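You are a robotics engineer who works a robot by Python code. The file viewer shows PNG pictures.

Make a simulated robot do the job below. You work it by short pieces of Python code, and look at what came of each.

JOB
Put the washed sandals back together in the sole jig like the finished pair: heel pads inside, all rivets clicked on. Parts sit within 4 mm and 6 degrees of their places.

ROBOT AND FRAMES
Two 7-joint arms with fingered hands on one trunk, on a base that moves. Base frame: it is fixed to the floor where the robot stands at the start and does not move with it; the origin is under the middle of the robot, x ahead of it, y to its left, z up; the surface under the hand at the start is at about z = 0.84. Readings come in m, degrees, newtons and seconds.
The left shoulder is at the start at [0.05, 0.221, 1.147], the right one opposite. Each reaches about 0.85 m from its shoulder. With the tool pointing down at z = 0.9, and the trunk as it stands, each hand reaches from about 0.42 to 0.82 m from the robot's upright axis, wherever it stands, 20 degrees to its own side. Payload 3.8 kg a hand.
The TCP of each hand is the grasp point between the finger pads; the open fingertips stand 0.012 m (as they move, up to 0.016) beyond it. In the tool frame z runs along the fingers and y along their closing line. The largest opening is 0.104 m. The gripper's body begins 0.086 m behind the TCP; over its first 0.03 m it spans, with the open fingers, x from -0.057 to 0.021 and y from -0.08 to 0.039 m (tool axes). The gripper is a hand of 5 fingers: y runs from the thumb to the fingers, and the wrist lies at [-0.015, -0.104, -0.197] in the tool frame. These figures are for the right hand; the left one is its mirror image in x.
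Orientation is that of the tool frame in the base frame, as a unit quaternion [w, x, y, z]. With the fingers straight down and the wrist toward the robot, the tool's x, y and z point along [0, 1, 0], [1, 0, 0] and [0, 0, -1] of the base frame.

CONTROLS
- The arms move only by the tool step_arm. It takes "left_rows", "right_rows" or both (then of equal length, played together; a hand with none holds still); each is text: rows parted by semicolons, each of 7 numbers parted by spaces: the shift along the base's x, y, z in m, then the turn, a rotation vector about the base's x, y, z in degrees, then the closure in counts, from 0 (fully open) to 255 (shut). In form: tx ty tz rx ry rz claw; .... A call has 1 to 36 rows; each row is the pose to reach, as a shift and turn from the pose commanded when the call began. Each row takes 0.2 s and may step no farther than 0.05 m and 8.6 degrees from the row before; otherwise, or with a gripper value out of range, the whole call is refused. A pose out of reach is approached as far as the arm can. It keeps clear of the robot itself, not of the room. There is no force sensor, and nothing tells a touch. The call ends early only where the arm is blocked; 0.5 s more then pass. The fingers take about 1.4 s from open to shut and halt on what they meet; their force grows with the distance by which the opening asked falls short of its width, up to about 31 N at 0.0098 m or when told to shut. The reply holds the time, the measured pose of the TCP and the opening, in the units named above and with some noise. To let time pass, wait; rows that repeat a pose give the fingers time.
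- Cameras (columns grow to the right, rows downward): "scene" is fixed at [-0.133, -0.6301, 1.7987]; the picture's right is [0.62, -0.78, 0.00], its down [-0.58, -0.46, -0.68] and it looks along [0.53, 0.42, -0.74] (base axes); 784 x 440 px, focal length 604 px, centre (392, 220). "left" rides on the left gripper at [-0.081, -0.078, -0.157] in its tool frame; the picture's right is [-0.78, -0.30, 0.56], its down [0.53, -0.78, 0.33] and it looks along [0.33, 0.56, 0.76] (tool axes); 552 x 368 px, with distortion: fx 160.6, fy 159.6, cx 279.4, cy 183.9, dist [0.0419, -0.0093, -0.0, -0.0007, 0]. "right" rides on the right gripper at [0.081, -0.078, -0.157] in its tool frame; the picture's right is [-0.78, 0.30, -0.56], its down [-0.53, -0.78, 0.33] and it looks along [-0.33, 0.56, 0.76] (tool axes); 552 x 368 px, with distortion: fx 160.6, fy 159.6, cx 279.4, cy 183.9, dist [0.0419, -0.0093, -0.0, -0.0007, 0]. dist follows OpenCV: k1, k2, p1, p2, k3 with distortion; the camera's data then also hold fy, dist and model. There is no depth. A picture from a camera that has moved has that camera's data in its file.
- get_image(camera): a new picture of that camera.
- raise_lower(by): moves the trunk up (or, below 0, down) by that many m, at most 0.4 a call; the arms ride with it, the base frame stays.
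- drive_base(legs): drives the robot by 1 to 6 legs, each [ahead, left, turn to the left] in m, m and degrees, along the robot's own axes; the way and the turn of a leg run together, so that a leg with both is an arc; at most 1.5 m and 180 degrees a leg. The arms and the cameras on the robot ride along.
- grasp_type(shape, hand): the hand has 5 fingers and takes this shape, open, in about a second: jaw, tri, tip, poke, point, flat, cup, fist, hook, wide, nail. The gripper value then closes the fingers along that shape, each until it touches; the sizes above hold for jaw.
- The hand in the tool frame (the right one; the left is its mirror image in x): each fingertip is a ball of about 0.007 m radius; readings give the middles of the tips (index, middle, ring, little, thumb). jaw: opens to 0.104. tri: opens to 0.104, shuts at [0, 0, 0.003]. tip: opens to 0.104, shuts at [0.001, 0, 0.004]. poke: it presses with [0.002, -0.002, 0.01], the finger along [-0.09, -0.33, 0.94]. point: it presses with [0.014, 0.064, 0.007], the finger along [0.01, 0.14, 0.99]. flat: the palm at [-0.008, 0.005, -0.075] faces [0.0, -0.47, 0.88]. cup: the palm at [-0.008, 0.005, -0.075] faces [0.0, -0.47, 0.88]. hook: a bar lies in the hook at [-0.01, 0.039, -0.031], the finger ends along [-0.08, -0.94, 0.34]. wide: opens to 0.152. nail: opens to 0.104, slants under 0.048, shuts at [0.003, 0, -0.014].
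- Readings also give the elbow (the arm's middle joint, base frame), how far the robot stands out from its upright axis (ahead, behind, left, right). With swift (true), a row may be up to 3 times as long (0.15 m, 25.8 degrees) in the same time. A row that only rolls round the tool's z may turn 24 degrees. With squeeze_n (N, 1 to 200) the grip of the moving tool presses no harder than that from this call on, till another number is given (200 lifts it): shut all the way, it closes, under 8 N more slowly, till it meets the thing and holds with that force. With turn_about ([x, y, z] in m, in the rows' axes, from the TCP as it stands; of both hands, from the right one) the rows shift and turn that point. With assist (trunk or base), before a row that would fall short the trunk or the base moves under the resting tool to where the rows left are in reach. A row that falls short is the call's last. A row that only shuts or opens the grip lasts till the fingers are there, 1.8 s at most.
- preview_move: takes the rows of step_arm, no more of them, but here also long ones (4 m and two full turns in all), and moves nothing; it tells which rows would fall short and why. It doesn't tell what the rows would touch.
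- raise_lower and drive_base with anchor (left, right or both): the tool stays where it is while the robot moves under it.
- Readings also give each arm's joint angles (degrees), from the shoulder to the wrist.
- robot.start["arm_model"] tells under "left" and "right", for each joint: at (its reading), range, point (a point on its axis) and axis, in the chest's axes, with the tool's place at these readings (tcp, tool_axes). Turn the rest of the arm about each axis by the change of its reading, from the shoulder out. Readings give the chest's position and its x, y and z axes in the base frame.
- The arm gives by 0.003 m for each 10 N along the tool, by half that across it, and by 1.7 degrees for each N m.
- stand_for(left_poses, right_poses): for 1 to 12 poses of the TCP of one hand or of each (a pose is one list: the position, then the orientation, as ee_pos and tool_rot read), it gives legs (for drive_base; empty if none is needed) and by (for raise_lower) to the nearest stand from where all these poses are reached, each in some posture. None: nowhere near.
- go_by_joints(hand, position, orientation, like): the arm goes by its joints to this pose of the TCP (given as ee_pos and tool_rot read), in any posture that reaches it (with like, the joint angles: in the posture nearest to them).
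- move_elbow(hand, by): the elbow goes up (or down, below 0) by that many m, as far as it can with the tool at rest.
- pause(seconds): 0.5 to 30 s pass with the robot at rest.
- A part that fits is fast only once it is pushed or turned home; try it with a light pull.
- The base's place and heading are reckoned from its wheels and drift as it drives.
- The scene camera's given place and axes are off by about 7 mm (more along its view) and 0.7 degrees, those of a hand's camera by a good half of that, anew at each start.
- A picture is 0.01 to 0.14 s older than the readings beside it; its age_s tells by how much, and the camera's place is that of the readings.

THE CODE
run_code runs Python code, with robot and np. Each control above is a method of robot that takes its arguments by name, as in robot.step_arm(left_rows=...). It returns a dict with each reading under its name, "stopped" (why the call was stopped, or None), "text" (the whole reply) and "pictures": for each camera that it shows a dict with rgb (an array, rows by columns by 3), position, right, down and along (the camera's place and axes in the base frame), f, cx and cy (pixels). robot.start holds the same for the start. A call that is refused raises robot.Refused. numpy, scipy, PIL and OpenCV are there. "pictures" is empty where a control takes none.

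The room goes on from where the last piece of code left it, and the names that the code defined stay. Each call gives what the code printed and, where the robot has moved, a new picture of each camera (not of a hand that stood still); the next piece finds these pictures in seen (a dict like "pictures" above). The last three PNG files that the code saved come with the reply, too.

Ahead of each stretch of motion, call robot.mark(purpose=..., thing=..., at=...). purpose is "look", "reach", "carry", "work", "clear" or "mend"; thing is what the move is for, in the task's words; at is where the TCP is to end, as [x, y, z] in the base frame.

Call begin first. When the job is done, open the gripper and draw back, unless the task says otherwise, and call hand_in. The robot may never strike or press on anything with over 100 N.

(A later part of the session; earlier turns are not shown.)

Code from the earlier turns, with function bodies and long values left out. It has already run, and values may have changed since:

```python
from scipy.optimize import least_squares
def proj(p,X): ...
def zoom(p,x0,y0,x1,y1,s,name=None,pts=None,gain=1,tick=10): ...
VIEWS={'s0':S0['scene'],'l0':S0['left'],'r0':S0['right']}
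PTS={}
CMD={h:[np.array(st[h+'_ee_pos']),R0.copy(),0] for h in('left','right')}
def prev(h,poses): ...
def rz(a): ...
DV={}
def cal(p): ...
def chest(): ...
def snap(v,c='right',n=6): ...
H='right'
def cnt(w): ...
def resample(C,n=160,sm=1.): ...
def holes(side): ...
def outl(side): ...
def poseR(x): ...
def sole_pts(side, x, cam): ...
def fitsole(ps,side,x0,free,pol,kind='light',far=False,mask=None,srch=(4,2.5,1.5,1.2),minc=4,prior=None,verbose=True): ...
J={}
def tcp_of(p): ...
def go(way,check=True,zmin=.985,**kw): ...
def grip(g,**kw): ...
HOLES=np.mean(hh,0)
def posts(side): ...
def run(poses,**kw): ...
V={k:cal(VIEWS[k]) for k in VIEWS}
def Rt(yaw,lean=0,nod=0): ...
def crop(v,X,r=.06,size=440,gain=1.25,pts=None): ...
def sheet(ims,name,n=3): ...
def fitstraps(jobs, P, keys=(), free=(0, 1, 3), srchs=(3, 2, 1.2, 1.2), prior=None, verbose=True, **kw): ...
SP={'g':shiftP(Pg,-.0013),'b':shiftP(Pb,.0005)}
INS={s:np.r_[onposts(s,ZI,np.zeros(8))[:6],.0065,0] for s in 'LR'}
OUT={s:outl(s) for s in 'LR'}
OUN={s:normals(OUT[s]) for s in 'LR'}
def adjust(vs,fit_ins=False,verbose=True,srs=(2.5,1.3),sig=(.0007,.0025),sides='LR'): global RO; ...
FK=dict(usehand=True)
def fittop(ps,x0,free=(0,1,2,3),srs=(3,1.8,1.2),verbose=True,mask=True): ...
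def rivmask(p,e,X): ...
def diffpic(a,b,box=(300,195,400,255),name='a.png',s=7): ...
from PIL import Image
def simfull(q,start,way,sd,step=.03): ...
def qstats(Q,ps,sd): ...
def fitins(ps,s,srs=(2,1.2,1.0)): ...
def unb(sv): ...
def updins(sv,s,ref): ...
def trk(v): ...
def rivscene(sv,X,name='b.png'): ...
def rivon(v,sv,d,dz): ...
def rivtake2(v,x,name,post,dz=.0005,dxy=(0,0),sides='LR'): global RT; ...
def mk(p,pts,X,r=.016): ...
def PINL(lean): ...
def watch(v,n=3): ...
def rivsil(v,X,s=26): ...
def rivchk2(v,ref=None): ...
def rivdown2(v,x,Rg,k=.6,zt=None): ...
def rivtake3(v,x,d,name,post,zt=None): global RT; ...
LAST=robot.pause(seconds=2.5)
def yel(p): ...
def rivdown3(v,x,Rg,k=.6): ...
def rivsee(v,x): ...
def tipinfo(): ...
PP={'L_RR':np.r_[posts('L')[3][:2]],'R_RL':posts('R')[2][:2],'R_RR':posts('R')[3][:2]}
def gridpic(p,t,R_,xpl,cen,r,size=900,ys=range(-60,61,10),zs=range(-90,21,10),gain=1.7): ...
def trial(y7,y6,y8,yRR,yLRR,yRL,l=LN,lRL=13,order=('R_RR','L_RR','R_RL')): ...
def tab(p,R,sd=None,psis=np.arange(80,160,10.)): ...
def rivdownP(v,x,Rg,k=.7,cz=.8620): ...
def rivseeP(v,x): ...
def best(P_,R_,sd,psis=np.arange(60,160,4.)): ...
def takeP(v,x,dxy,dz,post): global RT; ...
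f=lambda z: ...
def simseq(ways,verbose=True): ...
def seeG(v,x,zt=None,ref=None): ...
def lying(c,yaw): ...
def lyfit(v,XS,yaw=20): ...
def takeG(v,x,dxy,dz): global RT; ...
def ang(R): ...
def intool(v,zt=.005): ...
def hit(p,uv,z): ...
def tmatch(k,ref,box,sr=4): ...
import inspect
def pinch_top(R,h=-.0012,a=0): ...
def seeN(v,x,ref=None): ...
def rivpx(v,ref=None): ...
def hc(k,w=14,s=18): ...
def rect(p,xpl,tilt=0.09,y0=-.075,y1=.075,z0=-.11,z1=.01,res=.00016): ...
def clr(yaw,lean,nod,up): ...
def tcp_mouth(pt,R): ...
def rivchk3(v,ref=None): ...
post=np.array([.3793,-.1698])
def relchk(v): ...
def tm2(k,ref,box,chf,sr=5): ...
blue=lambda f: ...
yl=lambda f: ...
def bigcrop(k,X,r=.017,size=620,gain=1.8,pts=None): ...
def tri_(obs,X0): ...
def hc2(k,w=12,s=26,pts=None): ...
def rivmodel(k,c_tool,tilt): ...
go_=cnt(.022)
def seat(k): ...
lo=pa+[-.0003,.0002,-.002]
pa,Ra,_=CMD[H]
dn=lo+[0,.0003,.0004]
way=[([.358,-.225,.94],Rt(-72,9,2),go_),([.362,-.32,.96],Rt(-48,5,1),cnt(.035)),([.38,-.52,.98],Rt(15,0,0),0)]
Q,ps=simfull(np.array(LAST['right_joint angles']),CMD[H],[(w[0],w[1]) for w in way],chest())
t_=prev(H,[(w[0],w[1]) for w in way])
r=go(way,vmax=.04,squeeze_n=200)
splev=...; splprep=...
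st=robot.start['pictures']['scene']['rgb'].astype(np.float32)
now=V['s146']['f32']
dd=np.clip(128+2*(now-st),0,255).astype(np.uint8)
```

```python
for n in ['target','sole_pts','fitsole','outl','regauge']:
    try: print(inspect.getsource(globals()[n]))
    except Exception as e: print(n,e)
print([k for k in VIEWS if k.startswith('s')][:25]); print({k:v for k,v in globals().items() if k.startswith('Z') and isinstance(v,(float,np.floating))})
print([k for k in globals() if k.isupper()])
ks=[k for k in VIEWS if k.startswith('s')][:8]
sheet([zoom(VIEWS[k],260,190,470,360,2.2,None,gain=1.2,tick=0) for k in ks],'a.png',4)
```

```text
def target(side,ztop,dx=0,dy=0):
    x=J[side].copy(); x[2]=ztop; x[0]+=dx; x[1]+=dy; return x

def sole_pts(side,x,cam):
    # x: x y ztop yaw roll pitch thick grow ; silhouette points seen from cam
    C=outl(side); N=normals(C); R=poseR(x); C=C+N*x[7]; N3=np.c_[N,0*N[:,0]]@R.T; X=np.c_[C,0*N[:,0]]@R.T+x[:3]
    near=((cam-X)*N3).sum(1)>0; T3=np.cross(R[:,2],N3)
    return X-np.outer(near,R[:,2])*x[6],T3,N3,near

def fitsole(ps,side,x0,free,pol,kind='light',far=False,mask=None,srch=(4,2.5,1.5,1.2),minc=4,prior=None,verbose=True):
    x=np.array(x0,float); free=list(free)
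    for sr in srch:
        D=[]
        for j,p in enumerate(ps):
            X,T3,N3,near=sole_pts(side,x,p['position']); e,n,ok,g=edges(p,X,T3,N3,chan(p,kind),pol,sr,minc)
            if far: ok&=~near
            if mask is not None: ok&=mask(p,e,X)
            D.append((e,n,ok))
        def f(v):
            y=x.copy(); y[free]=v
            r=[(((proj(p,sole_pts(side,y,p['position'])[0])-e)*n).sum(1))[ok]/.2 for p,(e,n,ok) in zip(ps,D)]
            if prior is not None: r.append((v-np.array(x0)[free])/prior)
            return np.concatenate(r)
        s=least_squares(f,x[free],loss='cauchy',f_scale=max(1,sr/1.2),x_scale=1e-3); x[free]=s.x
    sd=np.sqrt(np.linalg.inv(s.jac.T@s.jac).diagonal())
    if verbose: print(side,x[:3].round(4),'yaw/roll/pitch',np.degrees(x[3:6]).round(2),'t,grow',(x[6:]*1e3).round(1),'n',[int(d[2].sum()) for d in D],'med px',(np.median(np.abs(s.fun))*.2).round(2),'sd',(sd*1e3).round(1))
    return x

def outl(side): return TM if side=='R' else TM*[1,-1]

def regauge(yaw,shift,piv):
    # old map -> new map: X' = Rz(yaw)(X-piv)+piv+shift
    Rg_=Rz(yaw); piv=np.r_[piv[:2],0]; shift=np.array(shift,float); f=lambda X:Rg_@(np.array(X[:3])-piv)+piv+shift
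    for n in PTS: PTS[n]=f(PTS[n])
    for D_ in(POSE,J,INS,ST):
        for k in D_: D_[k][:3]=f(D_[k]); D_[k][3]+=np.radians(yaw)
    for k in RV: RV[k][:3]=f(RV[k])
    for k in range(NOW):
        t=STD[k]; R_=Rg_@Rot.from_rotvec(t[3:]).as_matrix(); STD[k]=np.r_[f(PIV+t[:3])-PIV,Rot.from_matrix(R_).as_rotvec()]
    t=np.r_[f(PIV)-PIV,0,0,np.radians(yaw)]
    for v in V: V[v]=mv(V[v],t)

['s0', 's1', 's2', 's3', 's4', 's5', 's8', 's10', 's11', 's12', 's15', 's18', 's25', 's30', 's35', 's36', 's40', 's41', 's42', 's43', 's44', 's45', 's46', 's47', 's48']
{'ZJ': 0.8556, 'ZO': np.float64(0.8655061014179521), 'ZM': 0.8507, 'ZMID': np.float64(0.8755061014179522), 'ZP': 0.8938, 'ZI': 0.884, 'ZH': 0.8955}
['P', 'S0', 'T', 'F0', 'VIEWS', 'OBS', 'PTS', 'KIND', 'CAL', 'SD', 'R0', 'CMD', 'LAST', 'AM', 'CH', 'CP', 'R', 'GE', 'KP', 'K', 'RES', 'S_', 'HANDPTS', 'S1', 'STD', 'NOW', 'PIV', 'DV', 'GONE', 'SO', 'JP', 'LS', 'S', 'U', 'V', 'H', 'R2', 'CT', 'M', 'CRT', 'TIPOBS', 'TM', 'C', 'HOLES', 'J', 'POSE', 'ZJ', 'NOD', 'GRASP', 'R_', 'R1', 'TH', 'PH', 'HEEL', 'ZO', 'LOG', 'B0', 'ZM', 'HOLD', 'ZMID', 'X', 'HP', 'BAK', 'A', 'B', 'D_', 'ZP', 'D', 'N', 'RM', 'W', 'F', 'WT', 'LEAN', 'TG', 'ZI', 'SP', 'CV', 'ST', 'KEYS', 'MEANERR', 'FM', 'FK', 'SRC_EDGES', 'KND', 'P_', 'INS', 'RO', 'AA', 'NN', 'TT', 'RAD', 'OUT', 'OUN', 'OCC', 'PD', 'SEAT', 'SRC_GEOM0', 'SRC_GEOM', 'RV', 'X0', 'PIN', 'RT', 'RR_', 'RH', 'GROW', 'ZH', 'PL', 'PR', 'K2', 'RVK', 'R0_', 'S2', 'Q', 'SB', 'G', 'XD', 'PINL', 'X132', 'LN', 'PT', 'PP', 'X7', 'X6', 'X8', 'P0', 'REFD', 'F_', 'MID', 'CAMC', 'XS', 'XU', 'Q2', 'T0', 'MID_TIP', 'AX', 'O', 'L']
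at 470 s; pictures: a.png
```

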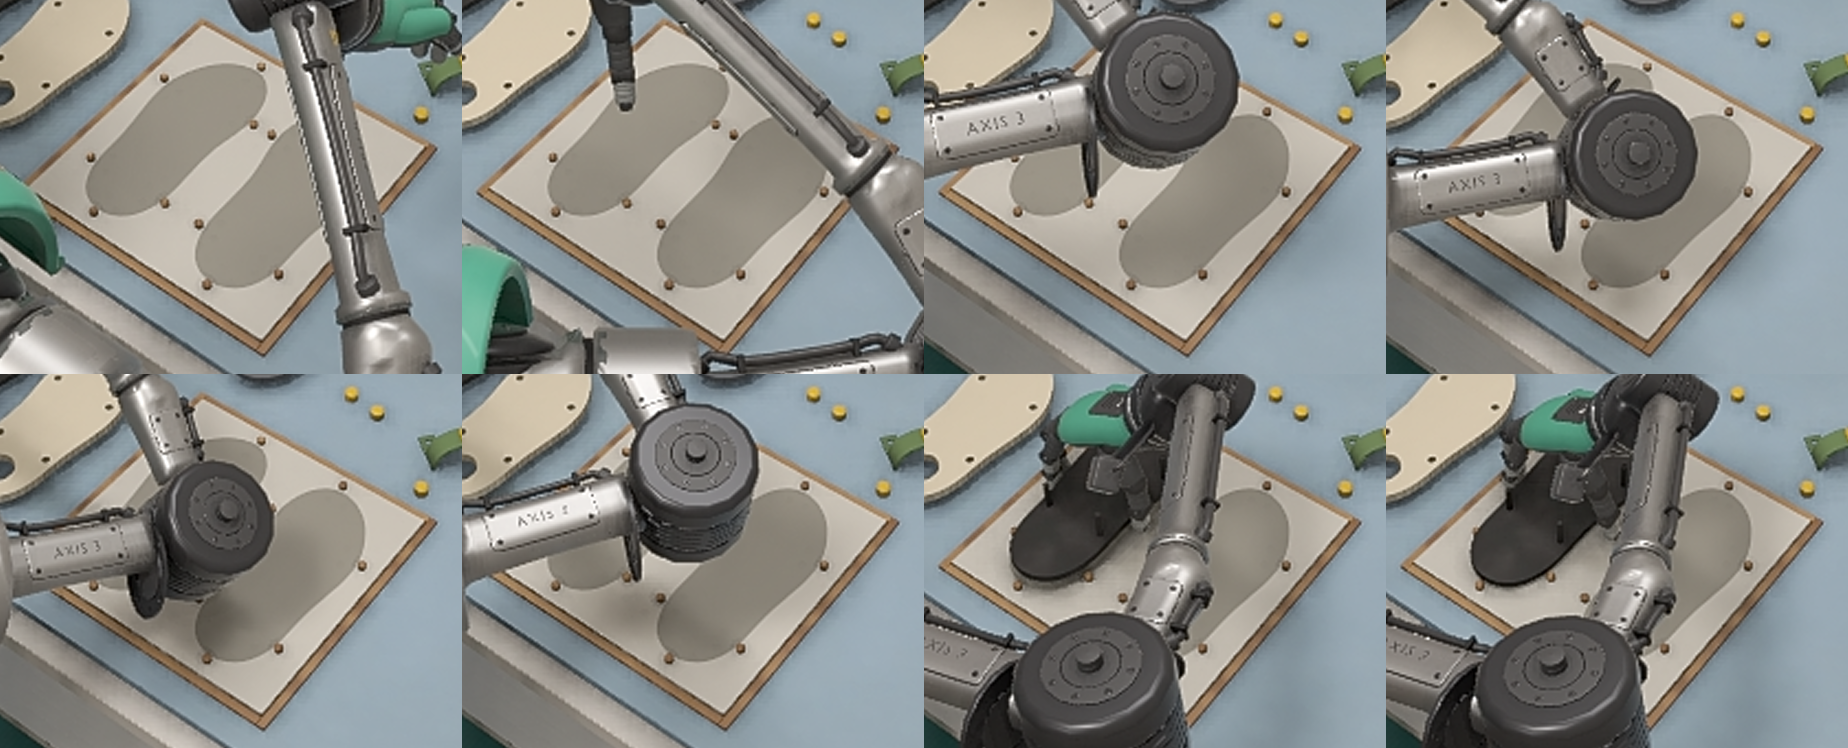

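```python
print({k:np.round(v,4).tolist() for k,v in J.items()})
S_now=V['s146']
def sv(k):
    p=dict(S_now); p.pop('chan',None); q=VIEWS[k]; base={kk:vv for kk,vv in S_now.items() if kk in('position','right','down','along','f','cx','cy','name','fy','dist','model')}
    base.update(rgb=q['rgb'],f32=q.get('f32',q['rgb'].astype(np.float32)),id=k); return base
def nopeg(p,e,X):
    U=proj(p,np.array([PTS[n] for n in PTS if n.startswith('pL') or n.startswith('pR')])); return np.linalg.norm(e[:,None]-U[None],axis=2).min(1)>4
res={}
for s,ks in(('L',['s0','s1']),('R',['s2','s3'])):
    x0=np.r_[J[s][:6],0,0]; 
    xf=fitsole([sv(k) for k in ks],s,x0,(0,1,3,7),pol=1,mask=nopeg,srch=(2,1.5,1.2)); res[s]=xf
    zj=xf[2]
    x1=np.r_[INS[s][:2],zj,INS[s][3],0,0,0,0]
    def nearonly(p,e,X):
        _,_,N3,near=sole_pts(s,x1,p['position']); d=p['position']-X; return nopeg(p,e,X)&((d*N3).sum(1)/np.linalg.norm(d,axis=1)>.15)
    for dz in(0,.001,-.001):
        x1[2]=zj+dz; xo=fitsole([sv('s146')],s,x1,(0,1,3),pol=1,mask=nearonly,srch=(2,1.5,1.2),minc=20)
        c=outl(s).mean(0); a=rz(xo[3])[:2,:2]@c+xo[:2]; b=rz(xf[3])[:2,:2]@c+xf[:2]
        print(s,'dz',dz,'outsole - footprint: centre',((a-b)*1e3).round(1),'origin',((xo[:2]-xf[:2])*1e3).round(1),'deg',np.degrees(xo[3]-xf[3]).round(2))
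        if dz==0: res[s+'o']=xo
    xi=fitins([S_now],s)[0]; a=rz(xi[3])[:2,:2]@c+xi[:2]; print(s,'insole - footprint',((a-b)*1e3).round(1),np.degrees(xi[3]-xf[3]).round(2))
U=np.vstack([proj(S_now,sole_pts(s,np.r_[res[s][:7],0],S_now['position'])[0])[::2] for s in 'LR'])
sheet([zoom(sv('s0'),290,200,400,300,9,None,pts=U,gain=1.2),zoom(S_now,290,200,400,300,9,None,pts=U,gain=1.2)],'a.png',2)
```

```text
{'R': [0.3792, -0.1979, 0.859, 0.0473, 0.0, 0.0, 0.0, 0.0], 'L': [0.3733, -0.0734, 0.859, 0.0473, 0.0, 0.0, 0.0, 0.0]}
L [ 0.3735 -0.073   0.859 ] yaw/roll/pitch [2.75 0.   0.  ] t,grow [0.  0.1] n [133, 129] med px 0.05 sd [0.1 0.  0.8 0. ]
L [ 0.3755 -0.0737  0.859 ] yaw/roll/pitch [2.25 0.   0.  ] t,grow [0. 0.] n [57] med px 0.06 sd [0.2 0.1 2. ]
L dz 0 outsole - footprint: centre [ 2. -1.] origin [ 2.  -0.7] deg -0.5
L [ 0.375  -0.0742  0.86  ] yaw/roll/pitch [2.25 0.   0.  ] t,grow [0. 0.] n [57] med px 0.06 sd [0.2 0.1 2. ]
L dz 0.001 outsole - footprint: centre [ 1.5 -1.5] origin [ 1.5 -1.2] deg -0.5
L [ 0.3759 -0.0731  0.858 ] yaw/roll/pitch [2.24 0.   0.  ] t,grow [0. 0.] n [57] med px 0.06 sd [0.2 0.1 2. ]
L dz -0.001 outsole - footprint: centre [ 2.5 -0.4] origin [ 2.5 -0.1] deg -0.51
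L insole - footprint [ 3.6 -2.2] -0.66
R [ 0.3792 -0.1978  0.859 ] yaw/roll/pitch [2.49 0.   0.  ] t,grow [0.  0.1] n [127, 111] med px 0.06 sd [0.1 0.  0.9 0. ]
R [ 0.3819 -0.199   0.859 ] yaw/roll/pitch [3.63 0.   0.  ] t,grow [0. 0.] n [50] med px 0.06 sd [0.2 0.1 2.4]
R dz 0 outsole - footprint: centre [ 2.6 -0.5] origin [ 2.7 -1.3] deg 1.13
R [ 0.3814 -0.1994  0.86  ] yaw/roll/pitch [3.64 0.   0.  ] t,grow [0. 0.] n [50] med px 0.06 sd [0.2 0.1 2.4]
R dz 0.001 outsole - footprint: centre [ 2.2 -0.9] origin [ 2.2 -1.7] deg 1.14
R [ 0.3824 -0.1986  0.858 ] yaw/roll/pitch [3.6 0.  0. ] t,grow [0. 0.] n [51] med px 0.06 sd [0.2 0.1 2.4]
R dz -0.001 outsole - footprint: centre [ 3.1 -0.1] origin [ 3.2 -0.9] deg 1.11
R insole - footprint [1.9 0.3] 1.07
at 470 s; pictures: a.png
```

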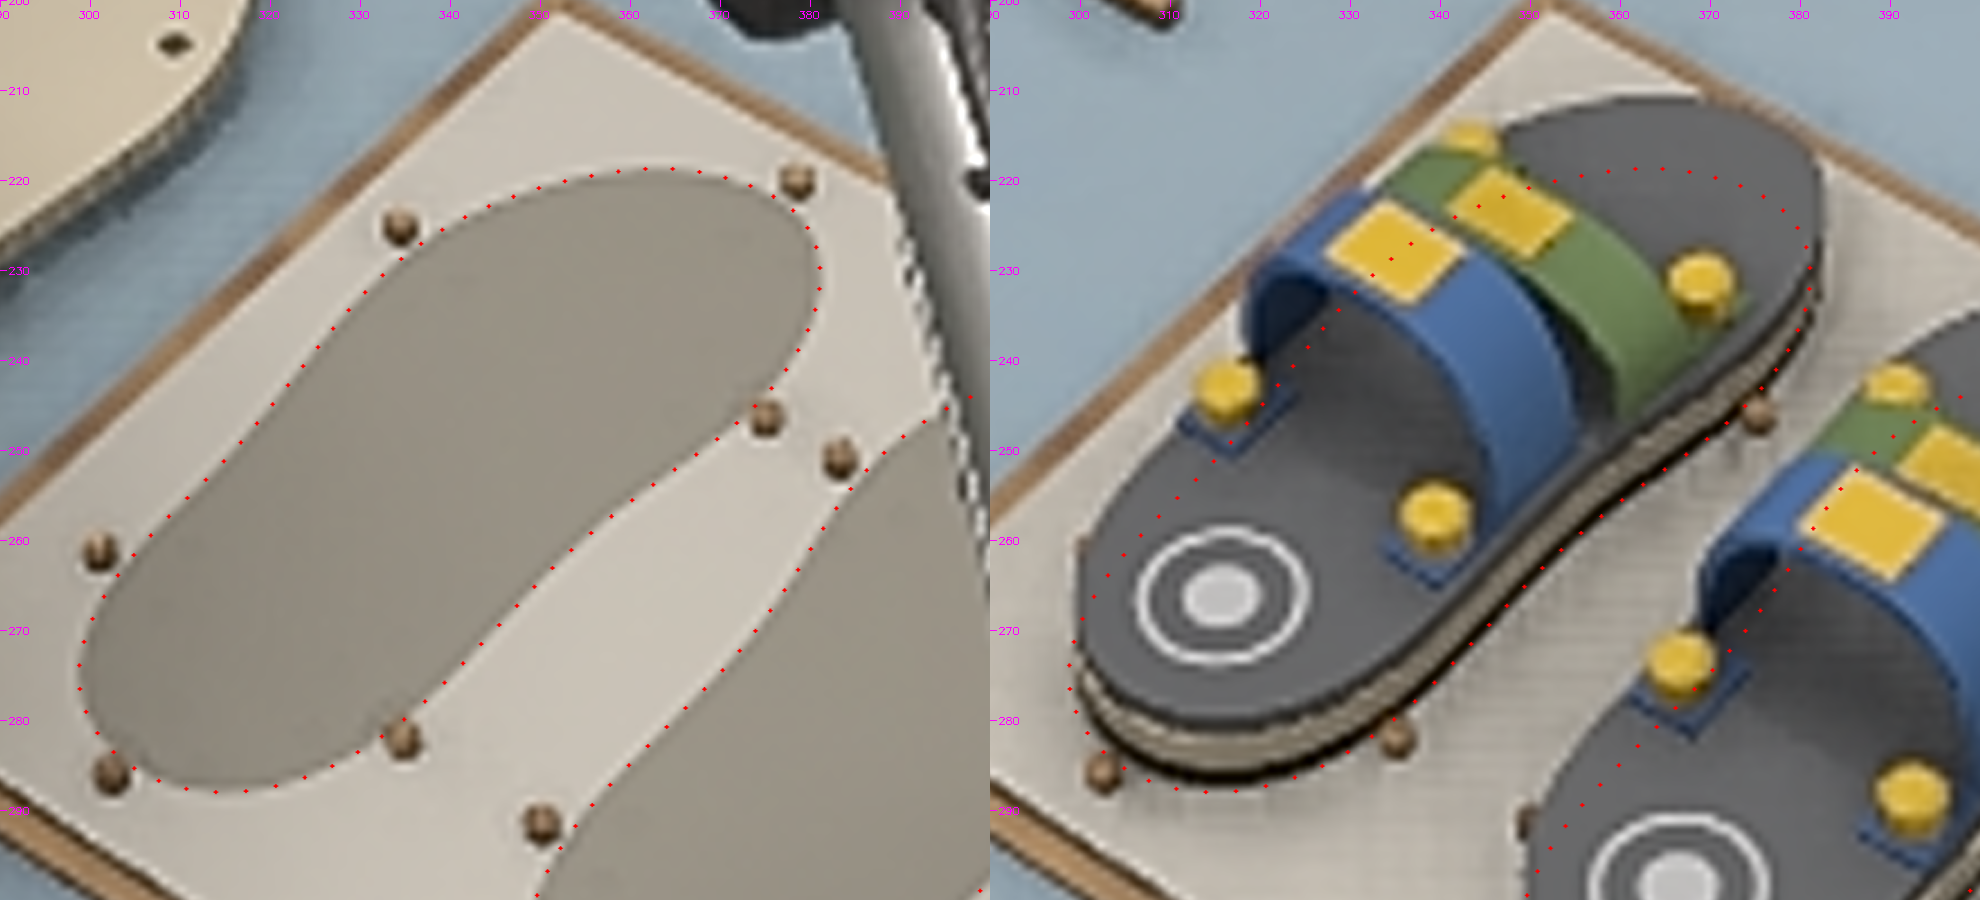

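```python
print(HOLES)
hv=['r246','r243','r240','r230']
def nominal(s,xy): return rz(res[s][3])[:2,:2]@np.array(xy)+res[s][:2]
for s in 'LR':
    Hh=np.array(holes(s))[:,:2]; print(s,'holes',Hh.round(4).tolist())
    vs=[V['r246'],V['s146']]+([V['r247']] if s=='R' else [])
    for h in Hh:
        n=nominal(s,h); xx=fittop(vs,np.r_[n+[.002,-.001],.8972,.007],free=(0,1),verbose=False); print('   rivet',((xx[:2]-n)*1e3).round(1),round(np.linalg.norm(xx[:2]-n)*1e3,1))
    for kind,hh in(('g',Hh[:2]),('b',Hh[2:])):
        n=nominal(s,hh.mean(0)); l=hh[0]-hh[1]; yaw=res[s][3]+np.arctan2(-l[0],l[1])
        for vv in([V['r246']],[V['s146']],vs):
            try:
                a,_=fitstraps([(vv,np.r_[n+[.002,-.001],.8865,yaw,0,0])],SP[kind],free=(0,1,3),srchs=(2.5,1.5,1.2),verbose=False,**FK)
                print('   strap',kind,len(vv),vv[0]['id'],((a[0][:2]-n)*1e3).round(1),np.degrees(a[0][3]-yaw).round(1))
            except Exception as ex: print(ex)
    c=outl(s).mean(0)
    for vv in([V['r246']],[V['s146']],vs):
        xi=fitins(vv,s)[0]; print('   insole',len(vv),vv[0]['id'],((rz(xi[3])[:2,:2]@c+xi[:2]-nominal(s,c))*1e3).round(1),np.degrees(xi[3]-res[s][3]).round(2))
sheet([crop(V['s146'],np.r_[nominal(s,[.135,0]),.872],r=.035,size=600,gain=1.5) for s in 'LR']+[crop(V['r247'],np.r_[nominal('R',[.125,-.01]),.872],r=.035,size=600,gain=1.5)],'a.png',3)
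```

```text
[[ 8.58005967e-02  3.45434636e-02]
 [ 8.58532128e-02 -3.24344270e-02]
 [ 2.63080362e-05  2.95157805e-02]
 [-2.63080362e-05 -2.95157805e-02]]
L holes [[0.0859, 0.0324], [0.0858, -0.0345], [-0.0, 0.0295], [0.0, -0.0295]]
   rivet [ 2.5 -2.3] 3.4
   rivet [ 1.9 -2. ] 2.8
   rivet [ 2.6 -0.9] 2.7
   rivet [ 1.9 -0.9] 2.1
   strap g 1 r246 [ 1.1 -1.7] -1.4
   strap g 1 s146 [ 1.  -2.1] -1.2
   strap g 2 r246 [ 1.1 -2. ] -1.4
   strap b 1 r246 [ 1.7 -1.1] -1.1
   strap b 1 s146 [ 1.3 -2.3] 0.7
   strap b 2 r246 [ 1.7 -1.5] -1.0
   insole 1 r246 [ 3.  -2.3] -0.52
   insole 1 s146 [ 3.6 -2.2] -0.66
   insole 2 r246 [ 3.  -2.3] -0.52
R holes [[0.0858, 0.0345], [0.0859, -0.0324], [0.0, 0.0295], [-0.0, -0.0295]]
   rivet [1.3 0.7] 1.5
   rivet [3.6 0.7] 3.6
   rivet [ 1.7 -0.9] 1.9
   rivet [ 3.  -1.2] 3.2
   strap g 1 r246 [0.3 0.8] 1.7
   strap g 1 s146 [ 0.7 -0.4] 0.3
   strap g 3 r246 [0.4 0.2] 1.9
   strap b 1 r246 [ 2.2 -0.7] 0.7
   strap b 1 s146 [ 2.8 -2.2] 1.6
   strap b 3 r246 [ 2.6 -1.9] 1.4
   insole 1 r246 [1.2 0.1] 1.3
   insole 1 s146 [1.9 0.3] 1.07
   insole 3 r246 [1.3 0.5] 1.04
at 470 s; pictures: a.png
```

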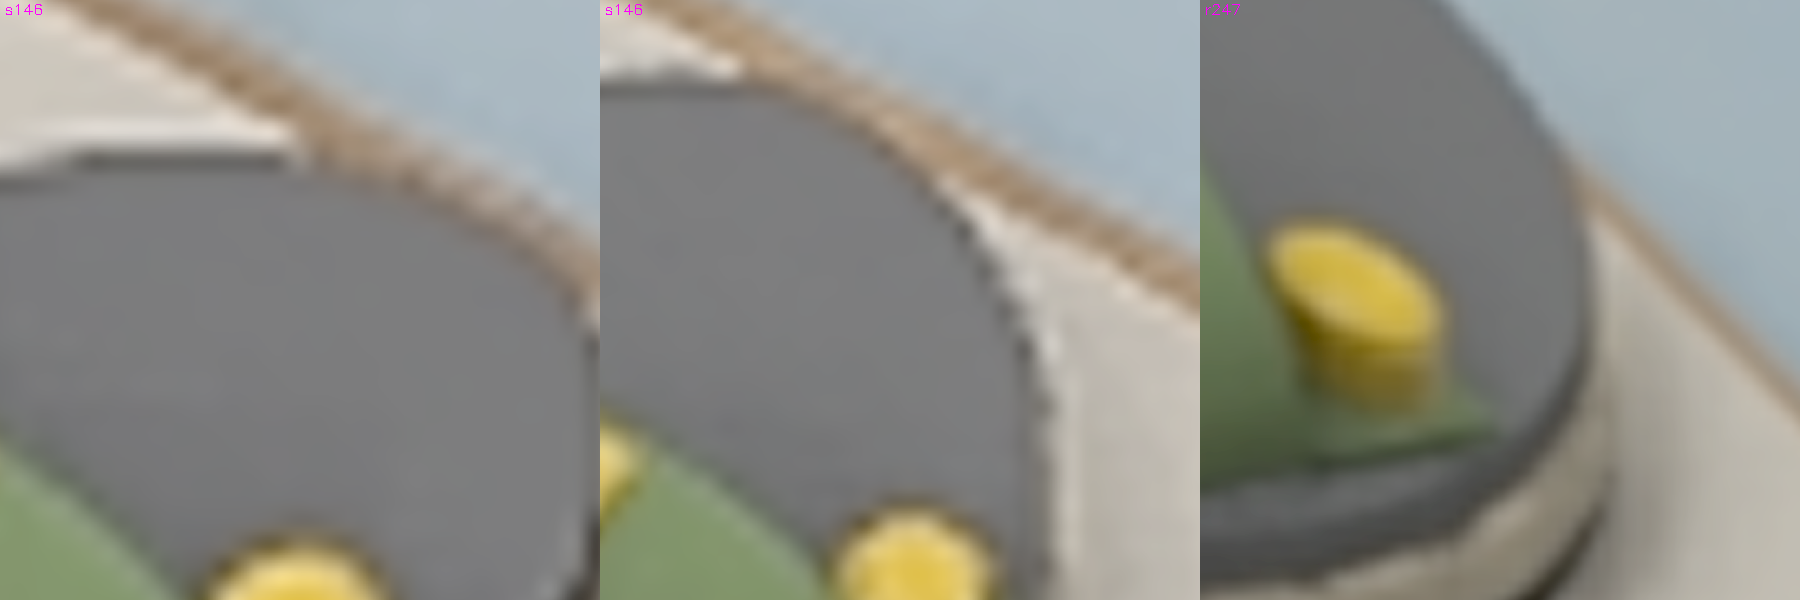

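```python
for s in 'LR':
    xi=fitins([V['r246']]+([V['r247']] if s=='R' else []),s)[0]; INS[s][[0,1,3]]=xi[[0,1,3]]
Image.fromarray(rect(V['r215'],.0005,tilt=.09)).save('a.png')
def edgept(s,ndeg):
    C=OUT[s]@rz(INS[s][3])[:2,:2].T+INS[s][:2]; N=OUN[s]@rz(INS[s][3])[:2,:2].T; n=np.array([np.cos(np.radians(ndeg)),np.sin(np.radians(ndeg))])
    i=(C@n).argmax(); return C[i],n
print(edgept('R',27),edgept('L',-37))
q0=np.array(LAST['right_joint angles']); sd=chest()
for yaw,lean,nod in [(5,0,10),(5,0,15),(0,0,15),(10,0,20),(0,5,20)]:
    Rn=Rt(yaw,lean,nod); way=[([.50,-.27,.975],Rt(yaw+3,0,nod*.7)),([.548,-.145,.93],Rn),([.548,-.145,.882],Rn),([.53,-.11,.882],Rn)]
    Q,ps=simfull(q0,CMD[H],way,sd); print(yaw,lean,nod,qstats(Q,ps,sd))
```

```text
(array([ 0.51955888, -0.16788766]), array([0.89100652, 0.4539905 ])) (array([ 0.5131709 , -0.09922696]), array([ 0.79863551, -0.60181502]))
5 0 10 {'m': np.float64(29.220153664645906), 'j': np.int64(2), 'ez': np.float64(1.0650530699072898), 'ew': np.float64(0.14804091769243544), 'ww': np.float64(0.17169846876526362), 'dmax': np.float64(0.526829945436177), 'dmin': np.float64(0.4046261966279013), 'q': array([ 111.,   41., -114.,   78.,   79.,  -60.,   58.])}
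5 0 15 {'m': np.float64(29.36903039647403), 'j': np.int64(2), 'ez': np.float64(1.0654979253349692), 'ew': np.float64(0.1479295637987974), 'ww': np.float64(0.17180265192968625), 'dmax': np.float64(0.5451122835532338), 'dmin': np.float64(0.4073487522360058), 'q': array([ 110.,   39., -113.,   71.,   86.,  -63.,   51.])}
0 0 15 {'m': np.float64(29.3465323581635), 'j': np.int64(2), 'ez': np.float64(1.065494950135159), 'ew': np.float64(0.14790516718574587), 'ww': np.float64(0.17217559901495716), 'dmax': np.float64(0.5447253691952865), 'dmin': np.float64(0.4058257220099636), 'q': array([ 110.,   38., -113.,   71.,   85.,  -65.,   57.])}
10 0 20 {'m': np.float64(29.53988879473897), 'j': np.int64(2), 'ez': np.float64(1.0659483100804859), 'ew': np.float64(0.147860613691286), 'ww': np.float64(0.17156421210487238), 'dmax': np.float64(0.5649115297917958), 'dmin': np.float64(0.4106529289028892), 'q': array([ 109.,   36., -112.,   64.,   94.,  -65.,   39.])}
0 5 20 {'m': np.float64(29.495609063343252), 'j': np.int64(2), 'ez': np.float64(1.0659355618243935), 'ew': np.float64(0.14781505492592062), 'ww': np.float64(0.17224901118619695), 'dmax': np.float64(0.5585844588672937), 'dmin': np.float64(0.40869864694156244), 'q': array([ 108.,   39., -111.,   67.,   92.,  -64.,   52.])}
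at 470 s; pictures: a.png
```

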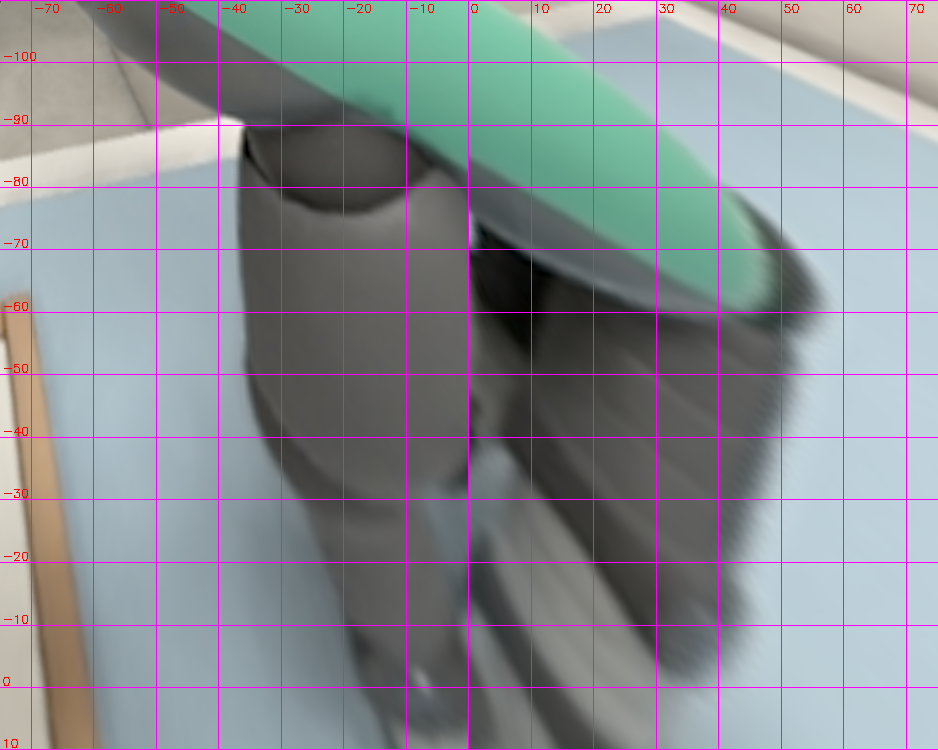

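```python
robot.mark(purpose='mend',thing='right sandal',at=[.533,-.164,.882])
r=robot.grasp_type(shape='tip',hand='right'); LAST.update({k:v for k,v in r.items() if k!='pictures'}); CMD[H][2]=0
Rn=Rt(5,0,15); eR,nR=edgept('R',27); eL,nL=edgept('L',-37)
TH_=np.array([0,-.0075,.0035])
def pushtcp(e,n,gap): return np.r_[e+n*(.0085+gap)-(Rn@TH_)[:2],.882]
a=pushtcp(eR,nR,.007); print(a)
r=go([([.50,-.27,.975],Rt(8,0,10),cnt(.02)),(a+[.004,0,.04],Rn,255),(a+[0,0,.012],Rn,255),(a,Rn,255)],vmax=.04,squeeze_n=8); tipinfo()
def lookn(v,sides='LR'):
    snap(v,n=12); DV.pop(v,None); adjust([v],srs=(3,1.5,1.2),sides=sides); p=V[v]; t,Rr=tcp_of(p); th=t+Rr@p['tips'][4]
    out={}
    for s in 'LR':
        C=OUT[s]@rz(INS[s][3])[:2,:2].T+INS[s][:2]; tck,_=splprep(np.vstack([C,C[:1]]).T,s=0,per=True); Cd=np.array(splev(np.linspace(0,1,2000),tck)).T
        out[s]=round((np.linalg.norm(Cd-th[:2],axis=1).min()-.0085)*1e3,1)
    print('thumb',th.round(4),'gap',out)
    U=np.vstack([proj(p,np.c_[OUT[s],0*OUT[s][:,0]]@poseR(INS[s]).T+INS[s][:3]) for s in 'LR']); U=U[(np.abs(U)<2000).all(1)]
    zoom(p,150,150,350,330,7,'a.png',pts=U,gain=1.6); return p
p=lookn('r248')
```

```text
[ 0.54148877 -0.16014046  0.882     ]
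t 474.2 stop None pos [ 0.5388 -0.161   0.8846] err [-2.7 -0.9  2.6] rot [ 0.13 -0.11  0.3 ] w 0.0 psi 105.6 elbow [0.2462, -0.3954, 1.1609] q [110.2, 45.8, -111.9, 73.7, 85.4, -62.7, 46.3]
w 0.0 gap -1.6 [[2.4, 5.0, 4.1], [0.0, -7.1, 3.2]]
r248 [52, 15] [] [ 0.  -1.5 -0.5  0.6  3.2 -0.3] tcp [ 0.538  -0.1598  0.8848] fk [ 0.5388 -0.161   0.8846]
med 0.09  [-0.0392  0.    ]
thumb [ 0.5304 -0.1605  0.8835] gap {'L': np.float64(50.3), 'R': np.float64(4.5)}
at 474 s; pictures: scene, right, a.png
```

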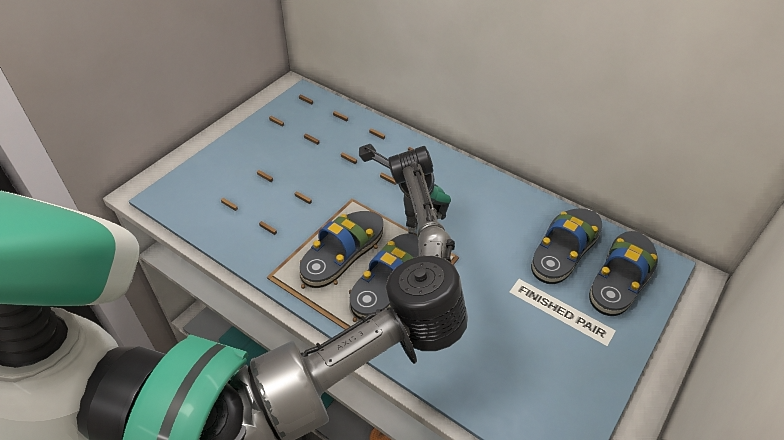

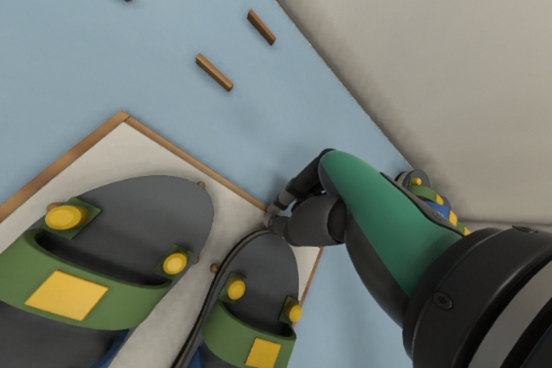

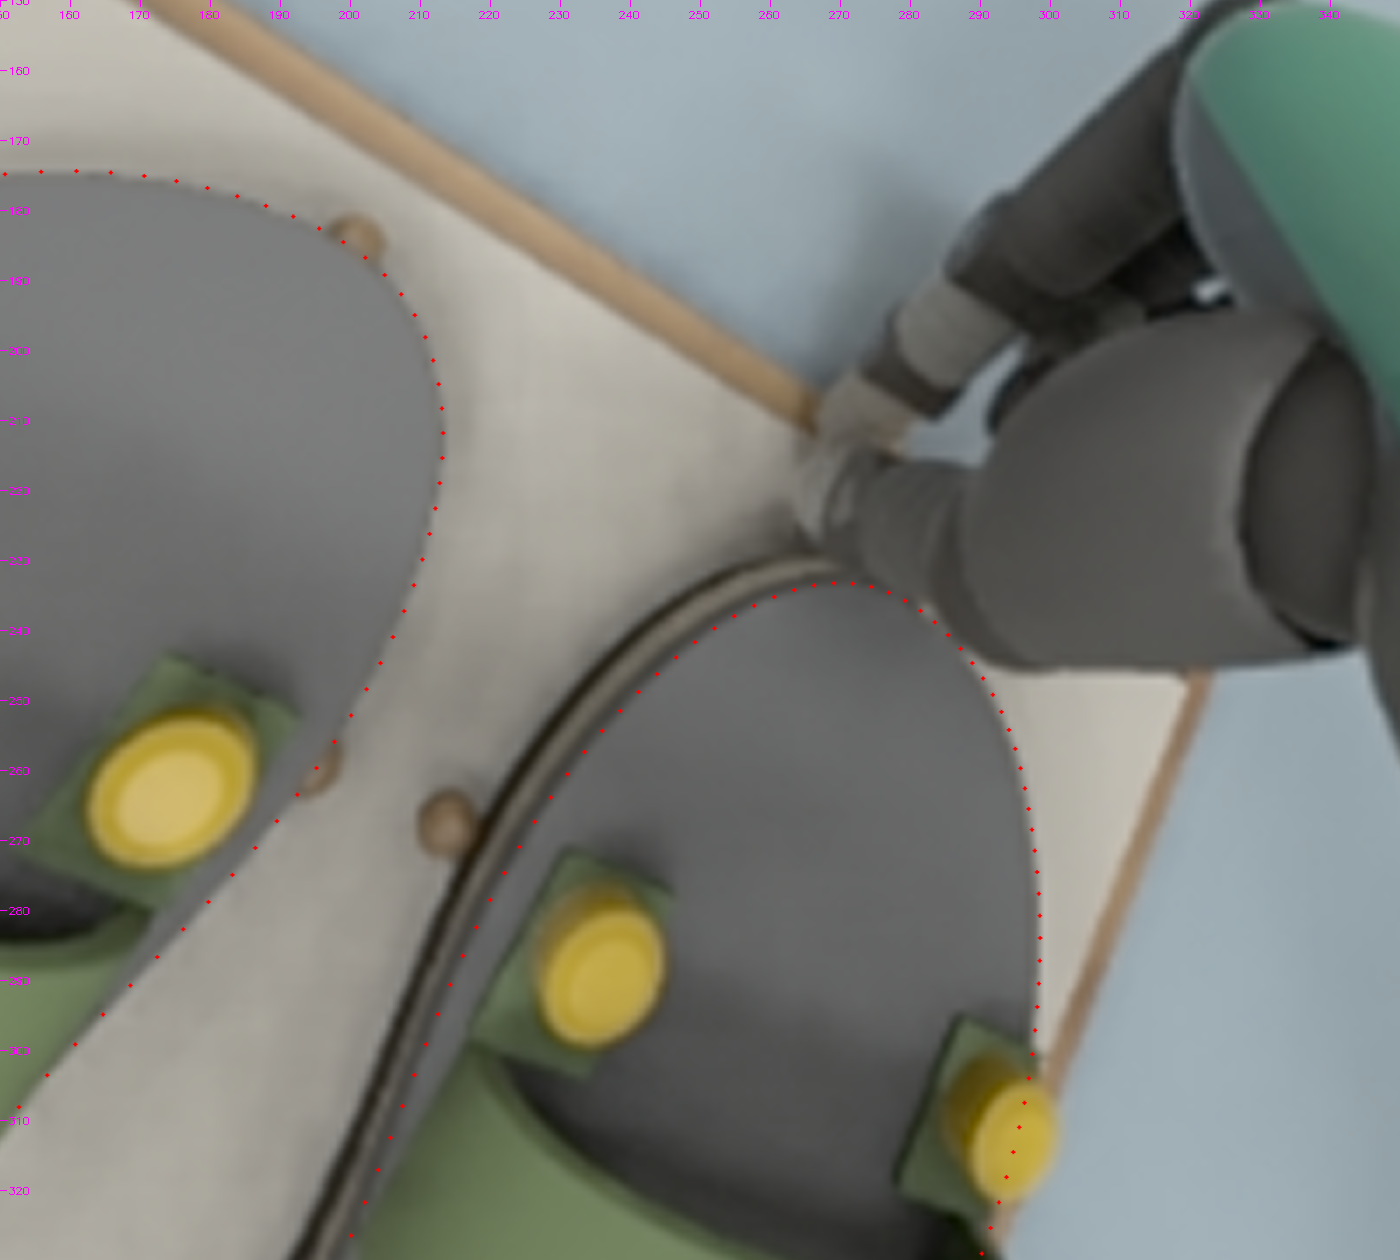

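```python
def offs(v,s,which=(0,1)):
    out=[]
    for i in which:
        n=nominal(s,np.array(holes(s))[i,:2]); 
        c=LASTR.get((s,i),n+[.002,-.001]); xx=fittop([V[v]],np.r_[c,.8972,.007],free=(0,1),verbose=False); LASTR[s,i]=xx[:2]; out.append(((xx[:2]-n)*1e3).round(1).tolist())
    return out
LASTR={}
print('before: hand R',offs('r248','R'),'L',offs('r248','L'))
snap('s147','scene',n=10); V['s147']=cal(VIEWS['s147'])
pa,Ra,_=CMD[H]; b=pa+np.r_[-nR*.0058,-.002]
r=run([(pa+np.r_[-nR*.002,-.002],Ra,255),(pa+np.r_[-nR*.004,-.002],Ra,255),(b,Ra,255)])
p=lookn('r249',sides='L'); print('after: hand R',offs('r249','R'),'L',offs('r249','L'))
snap('s148','scene',n=10); V['s148']=cal(VIEWS['s148']); d_=updins('s148','R','s147')
diffpic('s147','s148',(335,225,445,330),'b.png')
```

```text
before: hand R [[1.3, 0.5], [2.9, 0.8]] L [[2.5, -2.2], [1.8, -2.1]]
t 475.3 stop None pos [ 0.535  -0.1632  0.8806] err [-1.3 -0.4  0.6] rot [ 0.05 -0.19  0.31] w 0.0 psi 105.5 elbow [0.2459, -0.3974, 1.1572] q [110.2, 46.9, -112.0, 75.3, 84.6, -62.4, 46.9]
r249 [54] [] [-0.2  0.1 -0.3 -1.2 -0.1  2.6] tcp [ 0.5343 -0.163   0.881 ] fk [ 0.535  -0.1632  0.8806]
med 0.092  [-0.0392  0.    ]
thumb [ 0.5266 -0.1637  0.8797] gap {'L': np.float64(51.4), 'R': np.float64(-0.3)}
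after: hand R [[1.3, 0.7], [2.7, 1.0]] L [[2.6, -2.2], [1.9, -2.0]]
R shift [-0.05  0.02] -0.08
at 475 s; pictures: scene, right, a.png, b.png
```

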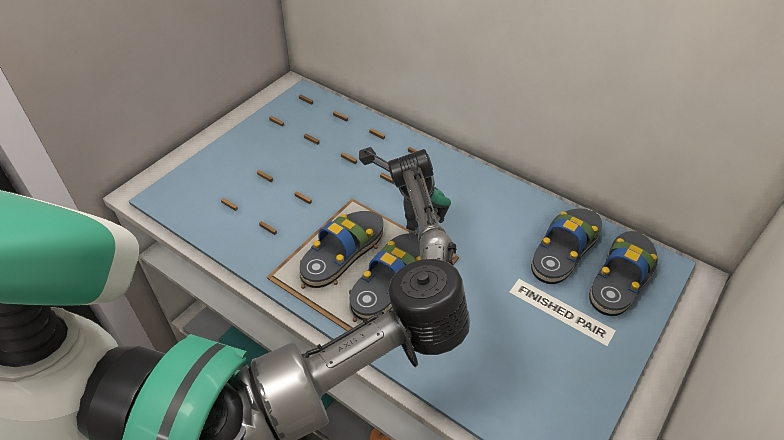

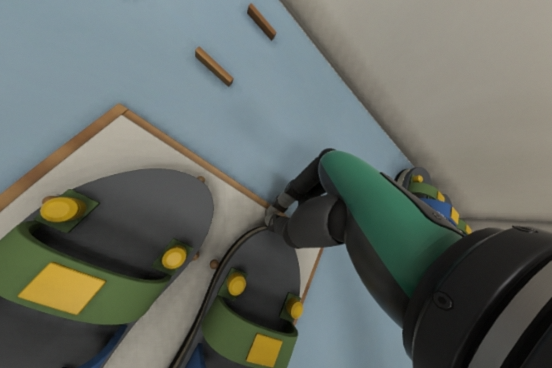

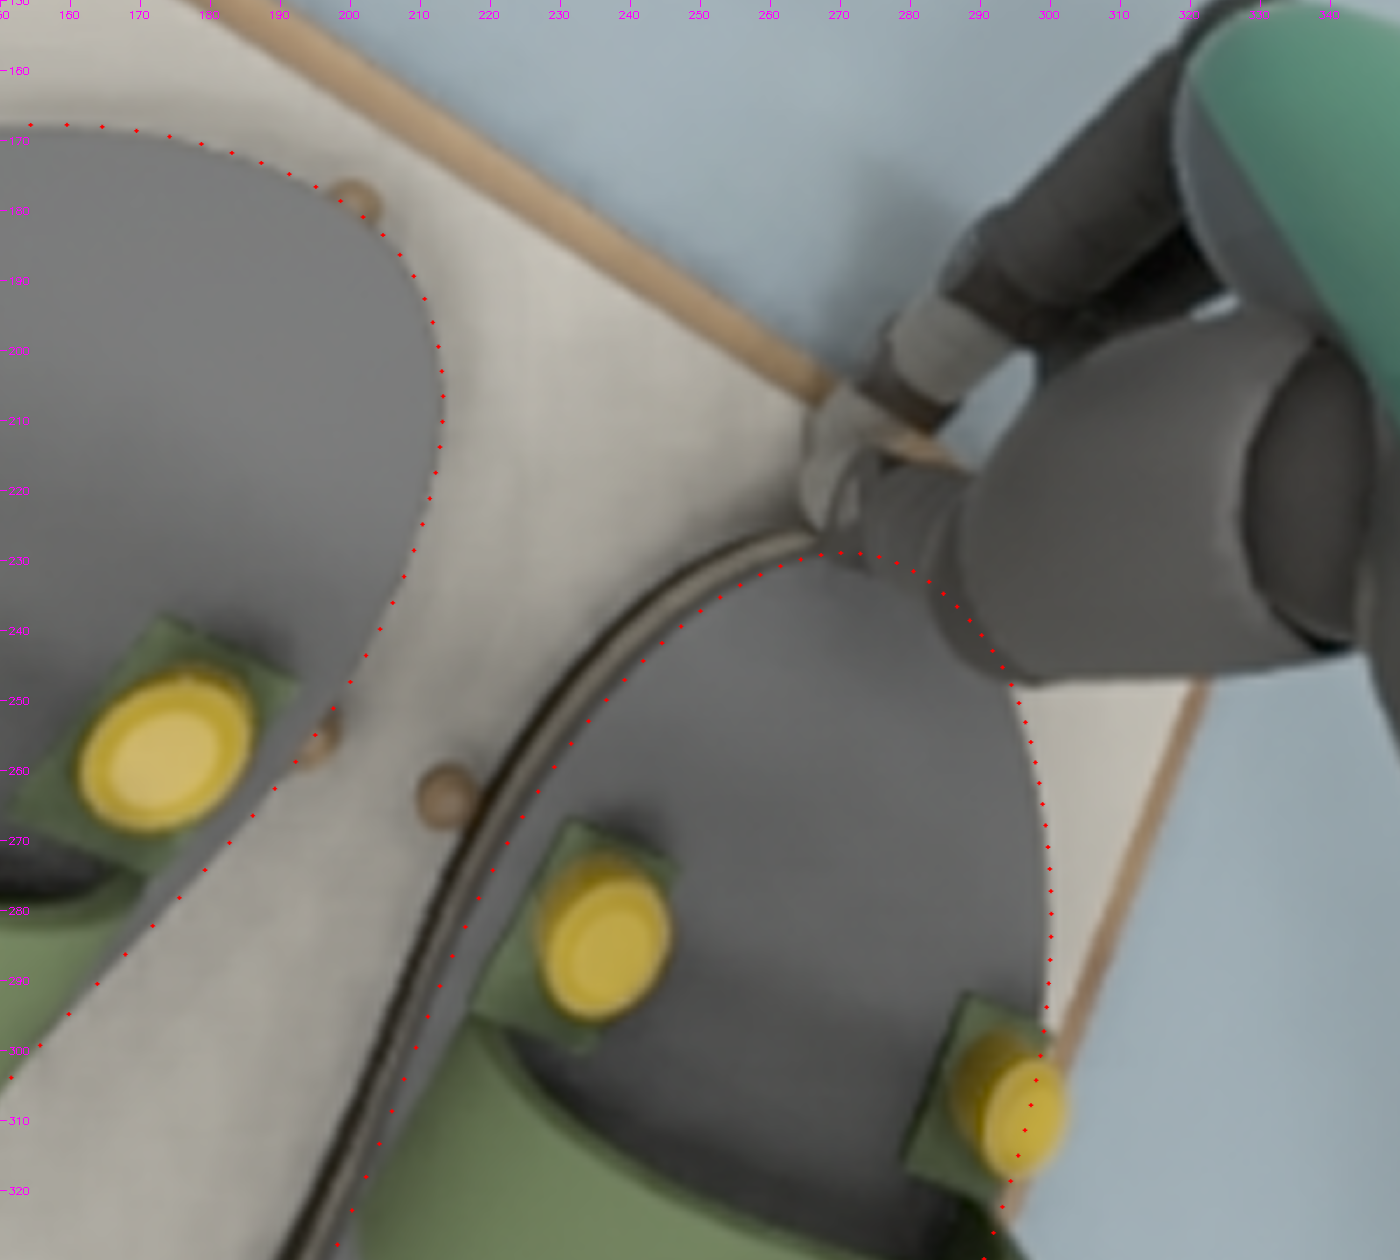

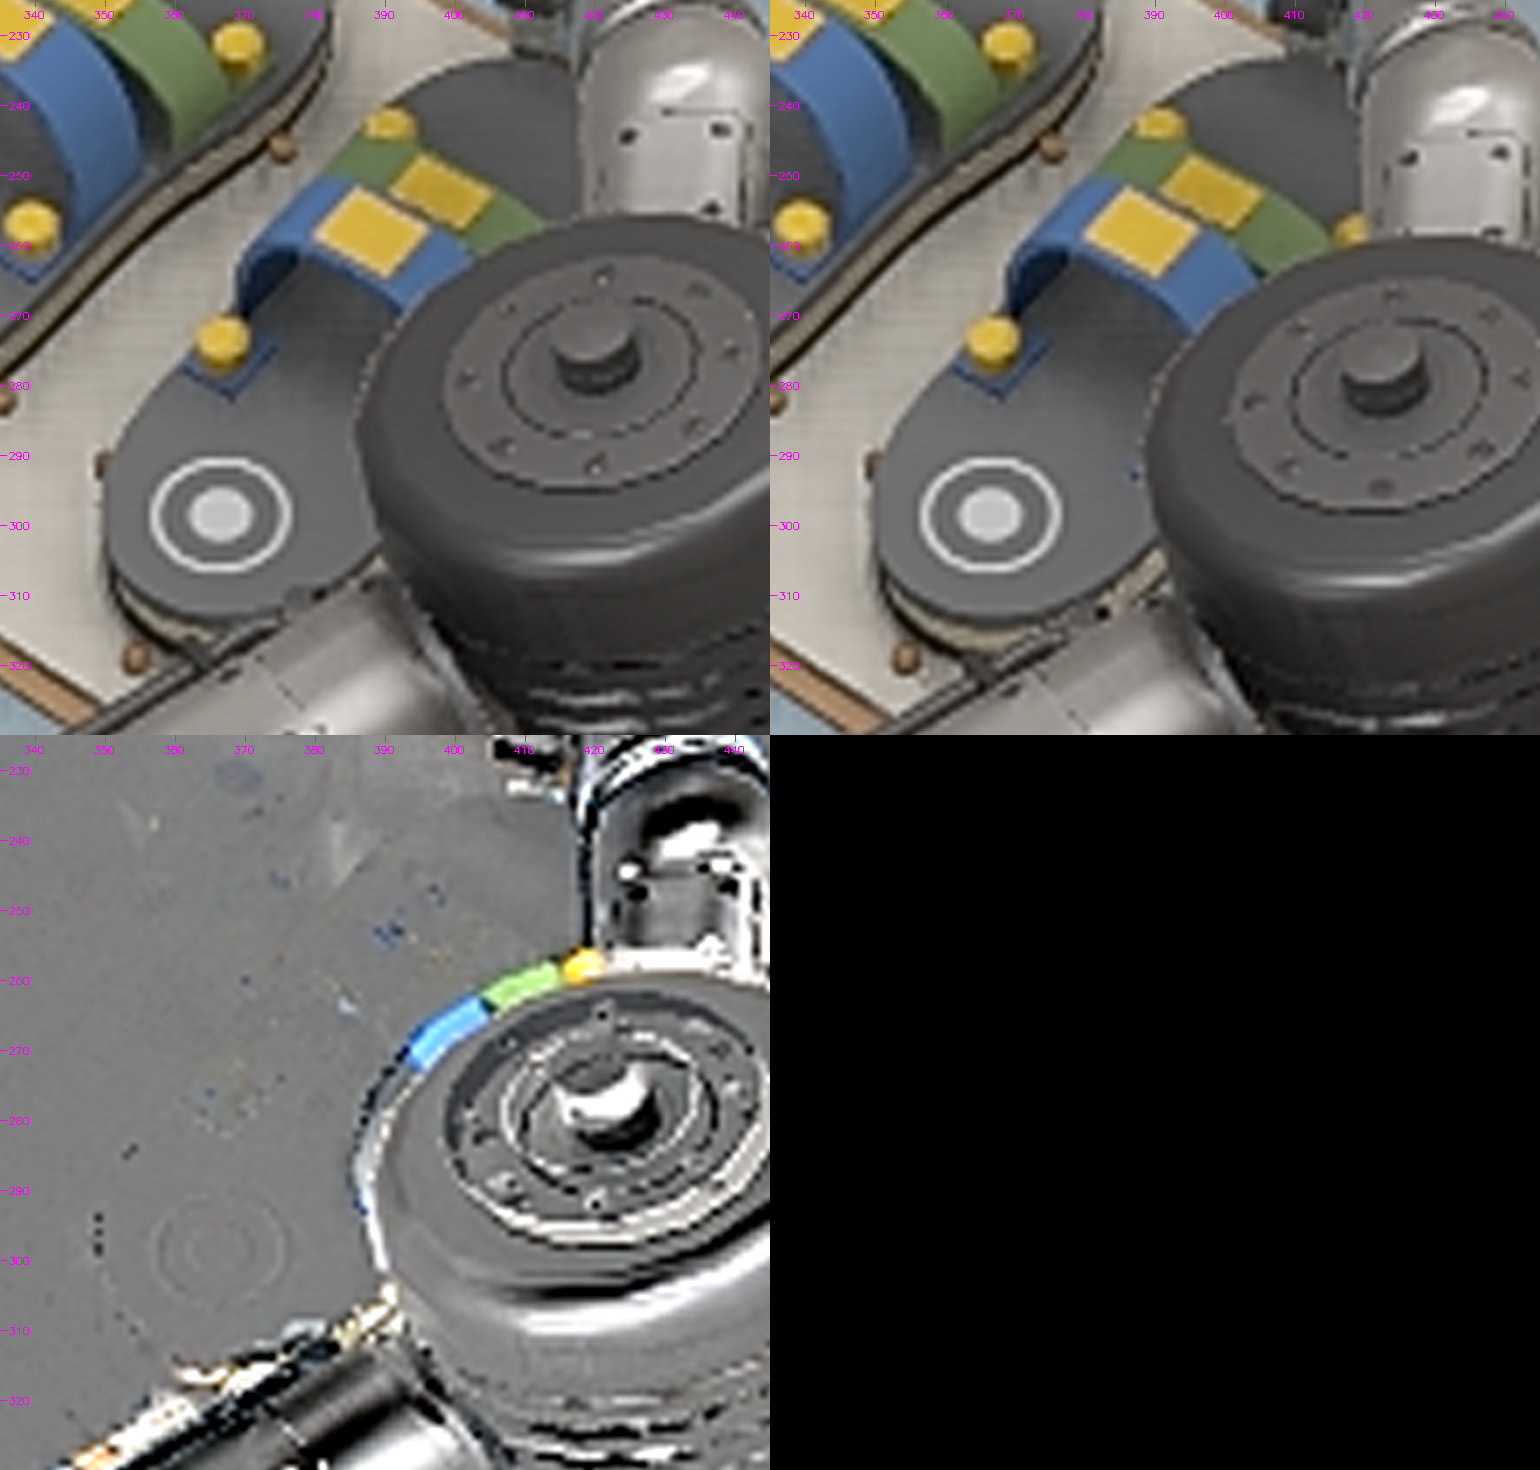

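```python
pa,Ra,_=CMD[H]
r=run([(pa+np.r_[-nR*.0023,0],Ra,255)])
p=lookn('r250',sides='L'); print('after: hand R',offs('r250','R'),'L',offs('r250','L'))
snap('s149','scene',n=10); V['s149']=cal(VIEWS['s149']); d_=updins('s149','R','s147')
diffpic('s147','s149',(335,225,445,330),'b.png')
```

```text
t 475.8 stop None pos [ 0.5348 -0.1636  0.8808] err [0.5 0.2 0.8] rot [ 0.05 -0.19  0.31] w 0.0 psi 105.4 elbow [0.2413, -0.3996, 1.1595] q [110.3, 47.2, -112.0, 75.8, 84.5, -62.5, 47.2]
r250 [55] [] [-0.6  0.  -0.2 -0.8 -0.4  2.9] tcp [ 0.5332 -0.1633  0.8811] fk [ 0.5348 -0.1636  0.8808]
med 0.091  [-0.0392  0.    ]
thumb [ 0.5263 -0.1634  0.8793] gap {'L': np.float64(51.0), 'R': np.float64(-0.5)}
after: hand R [[0.9, 0.5], [2.3, 0.8]] L [[2.6, -2.2], [1.9, -2.0]]
R shift [-0.52  0.04] -0.19
at 476 s; pictures: scene, a.png, b.png
```

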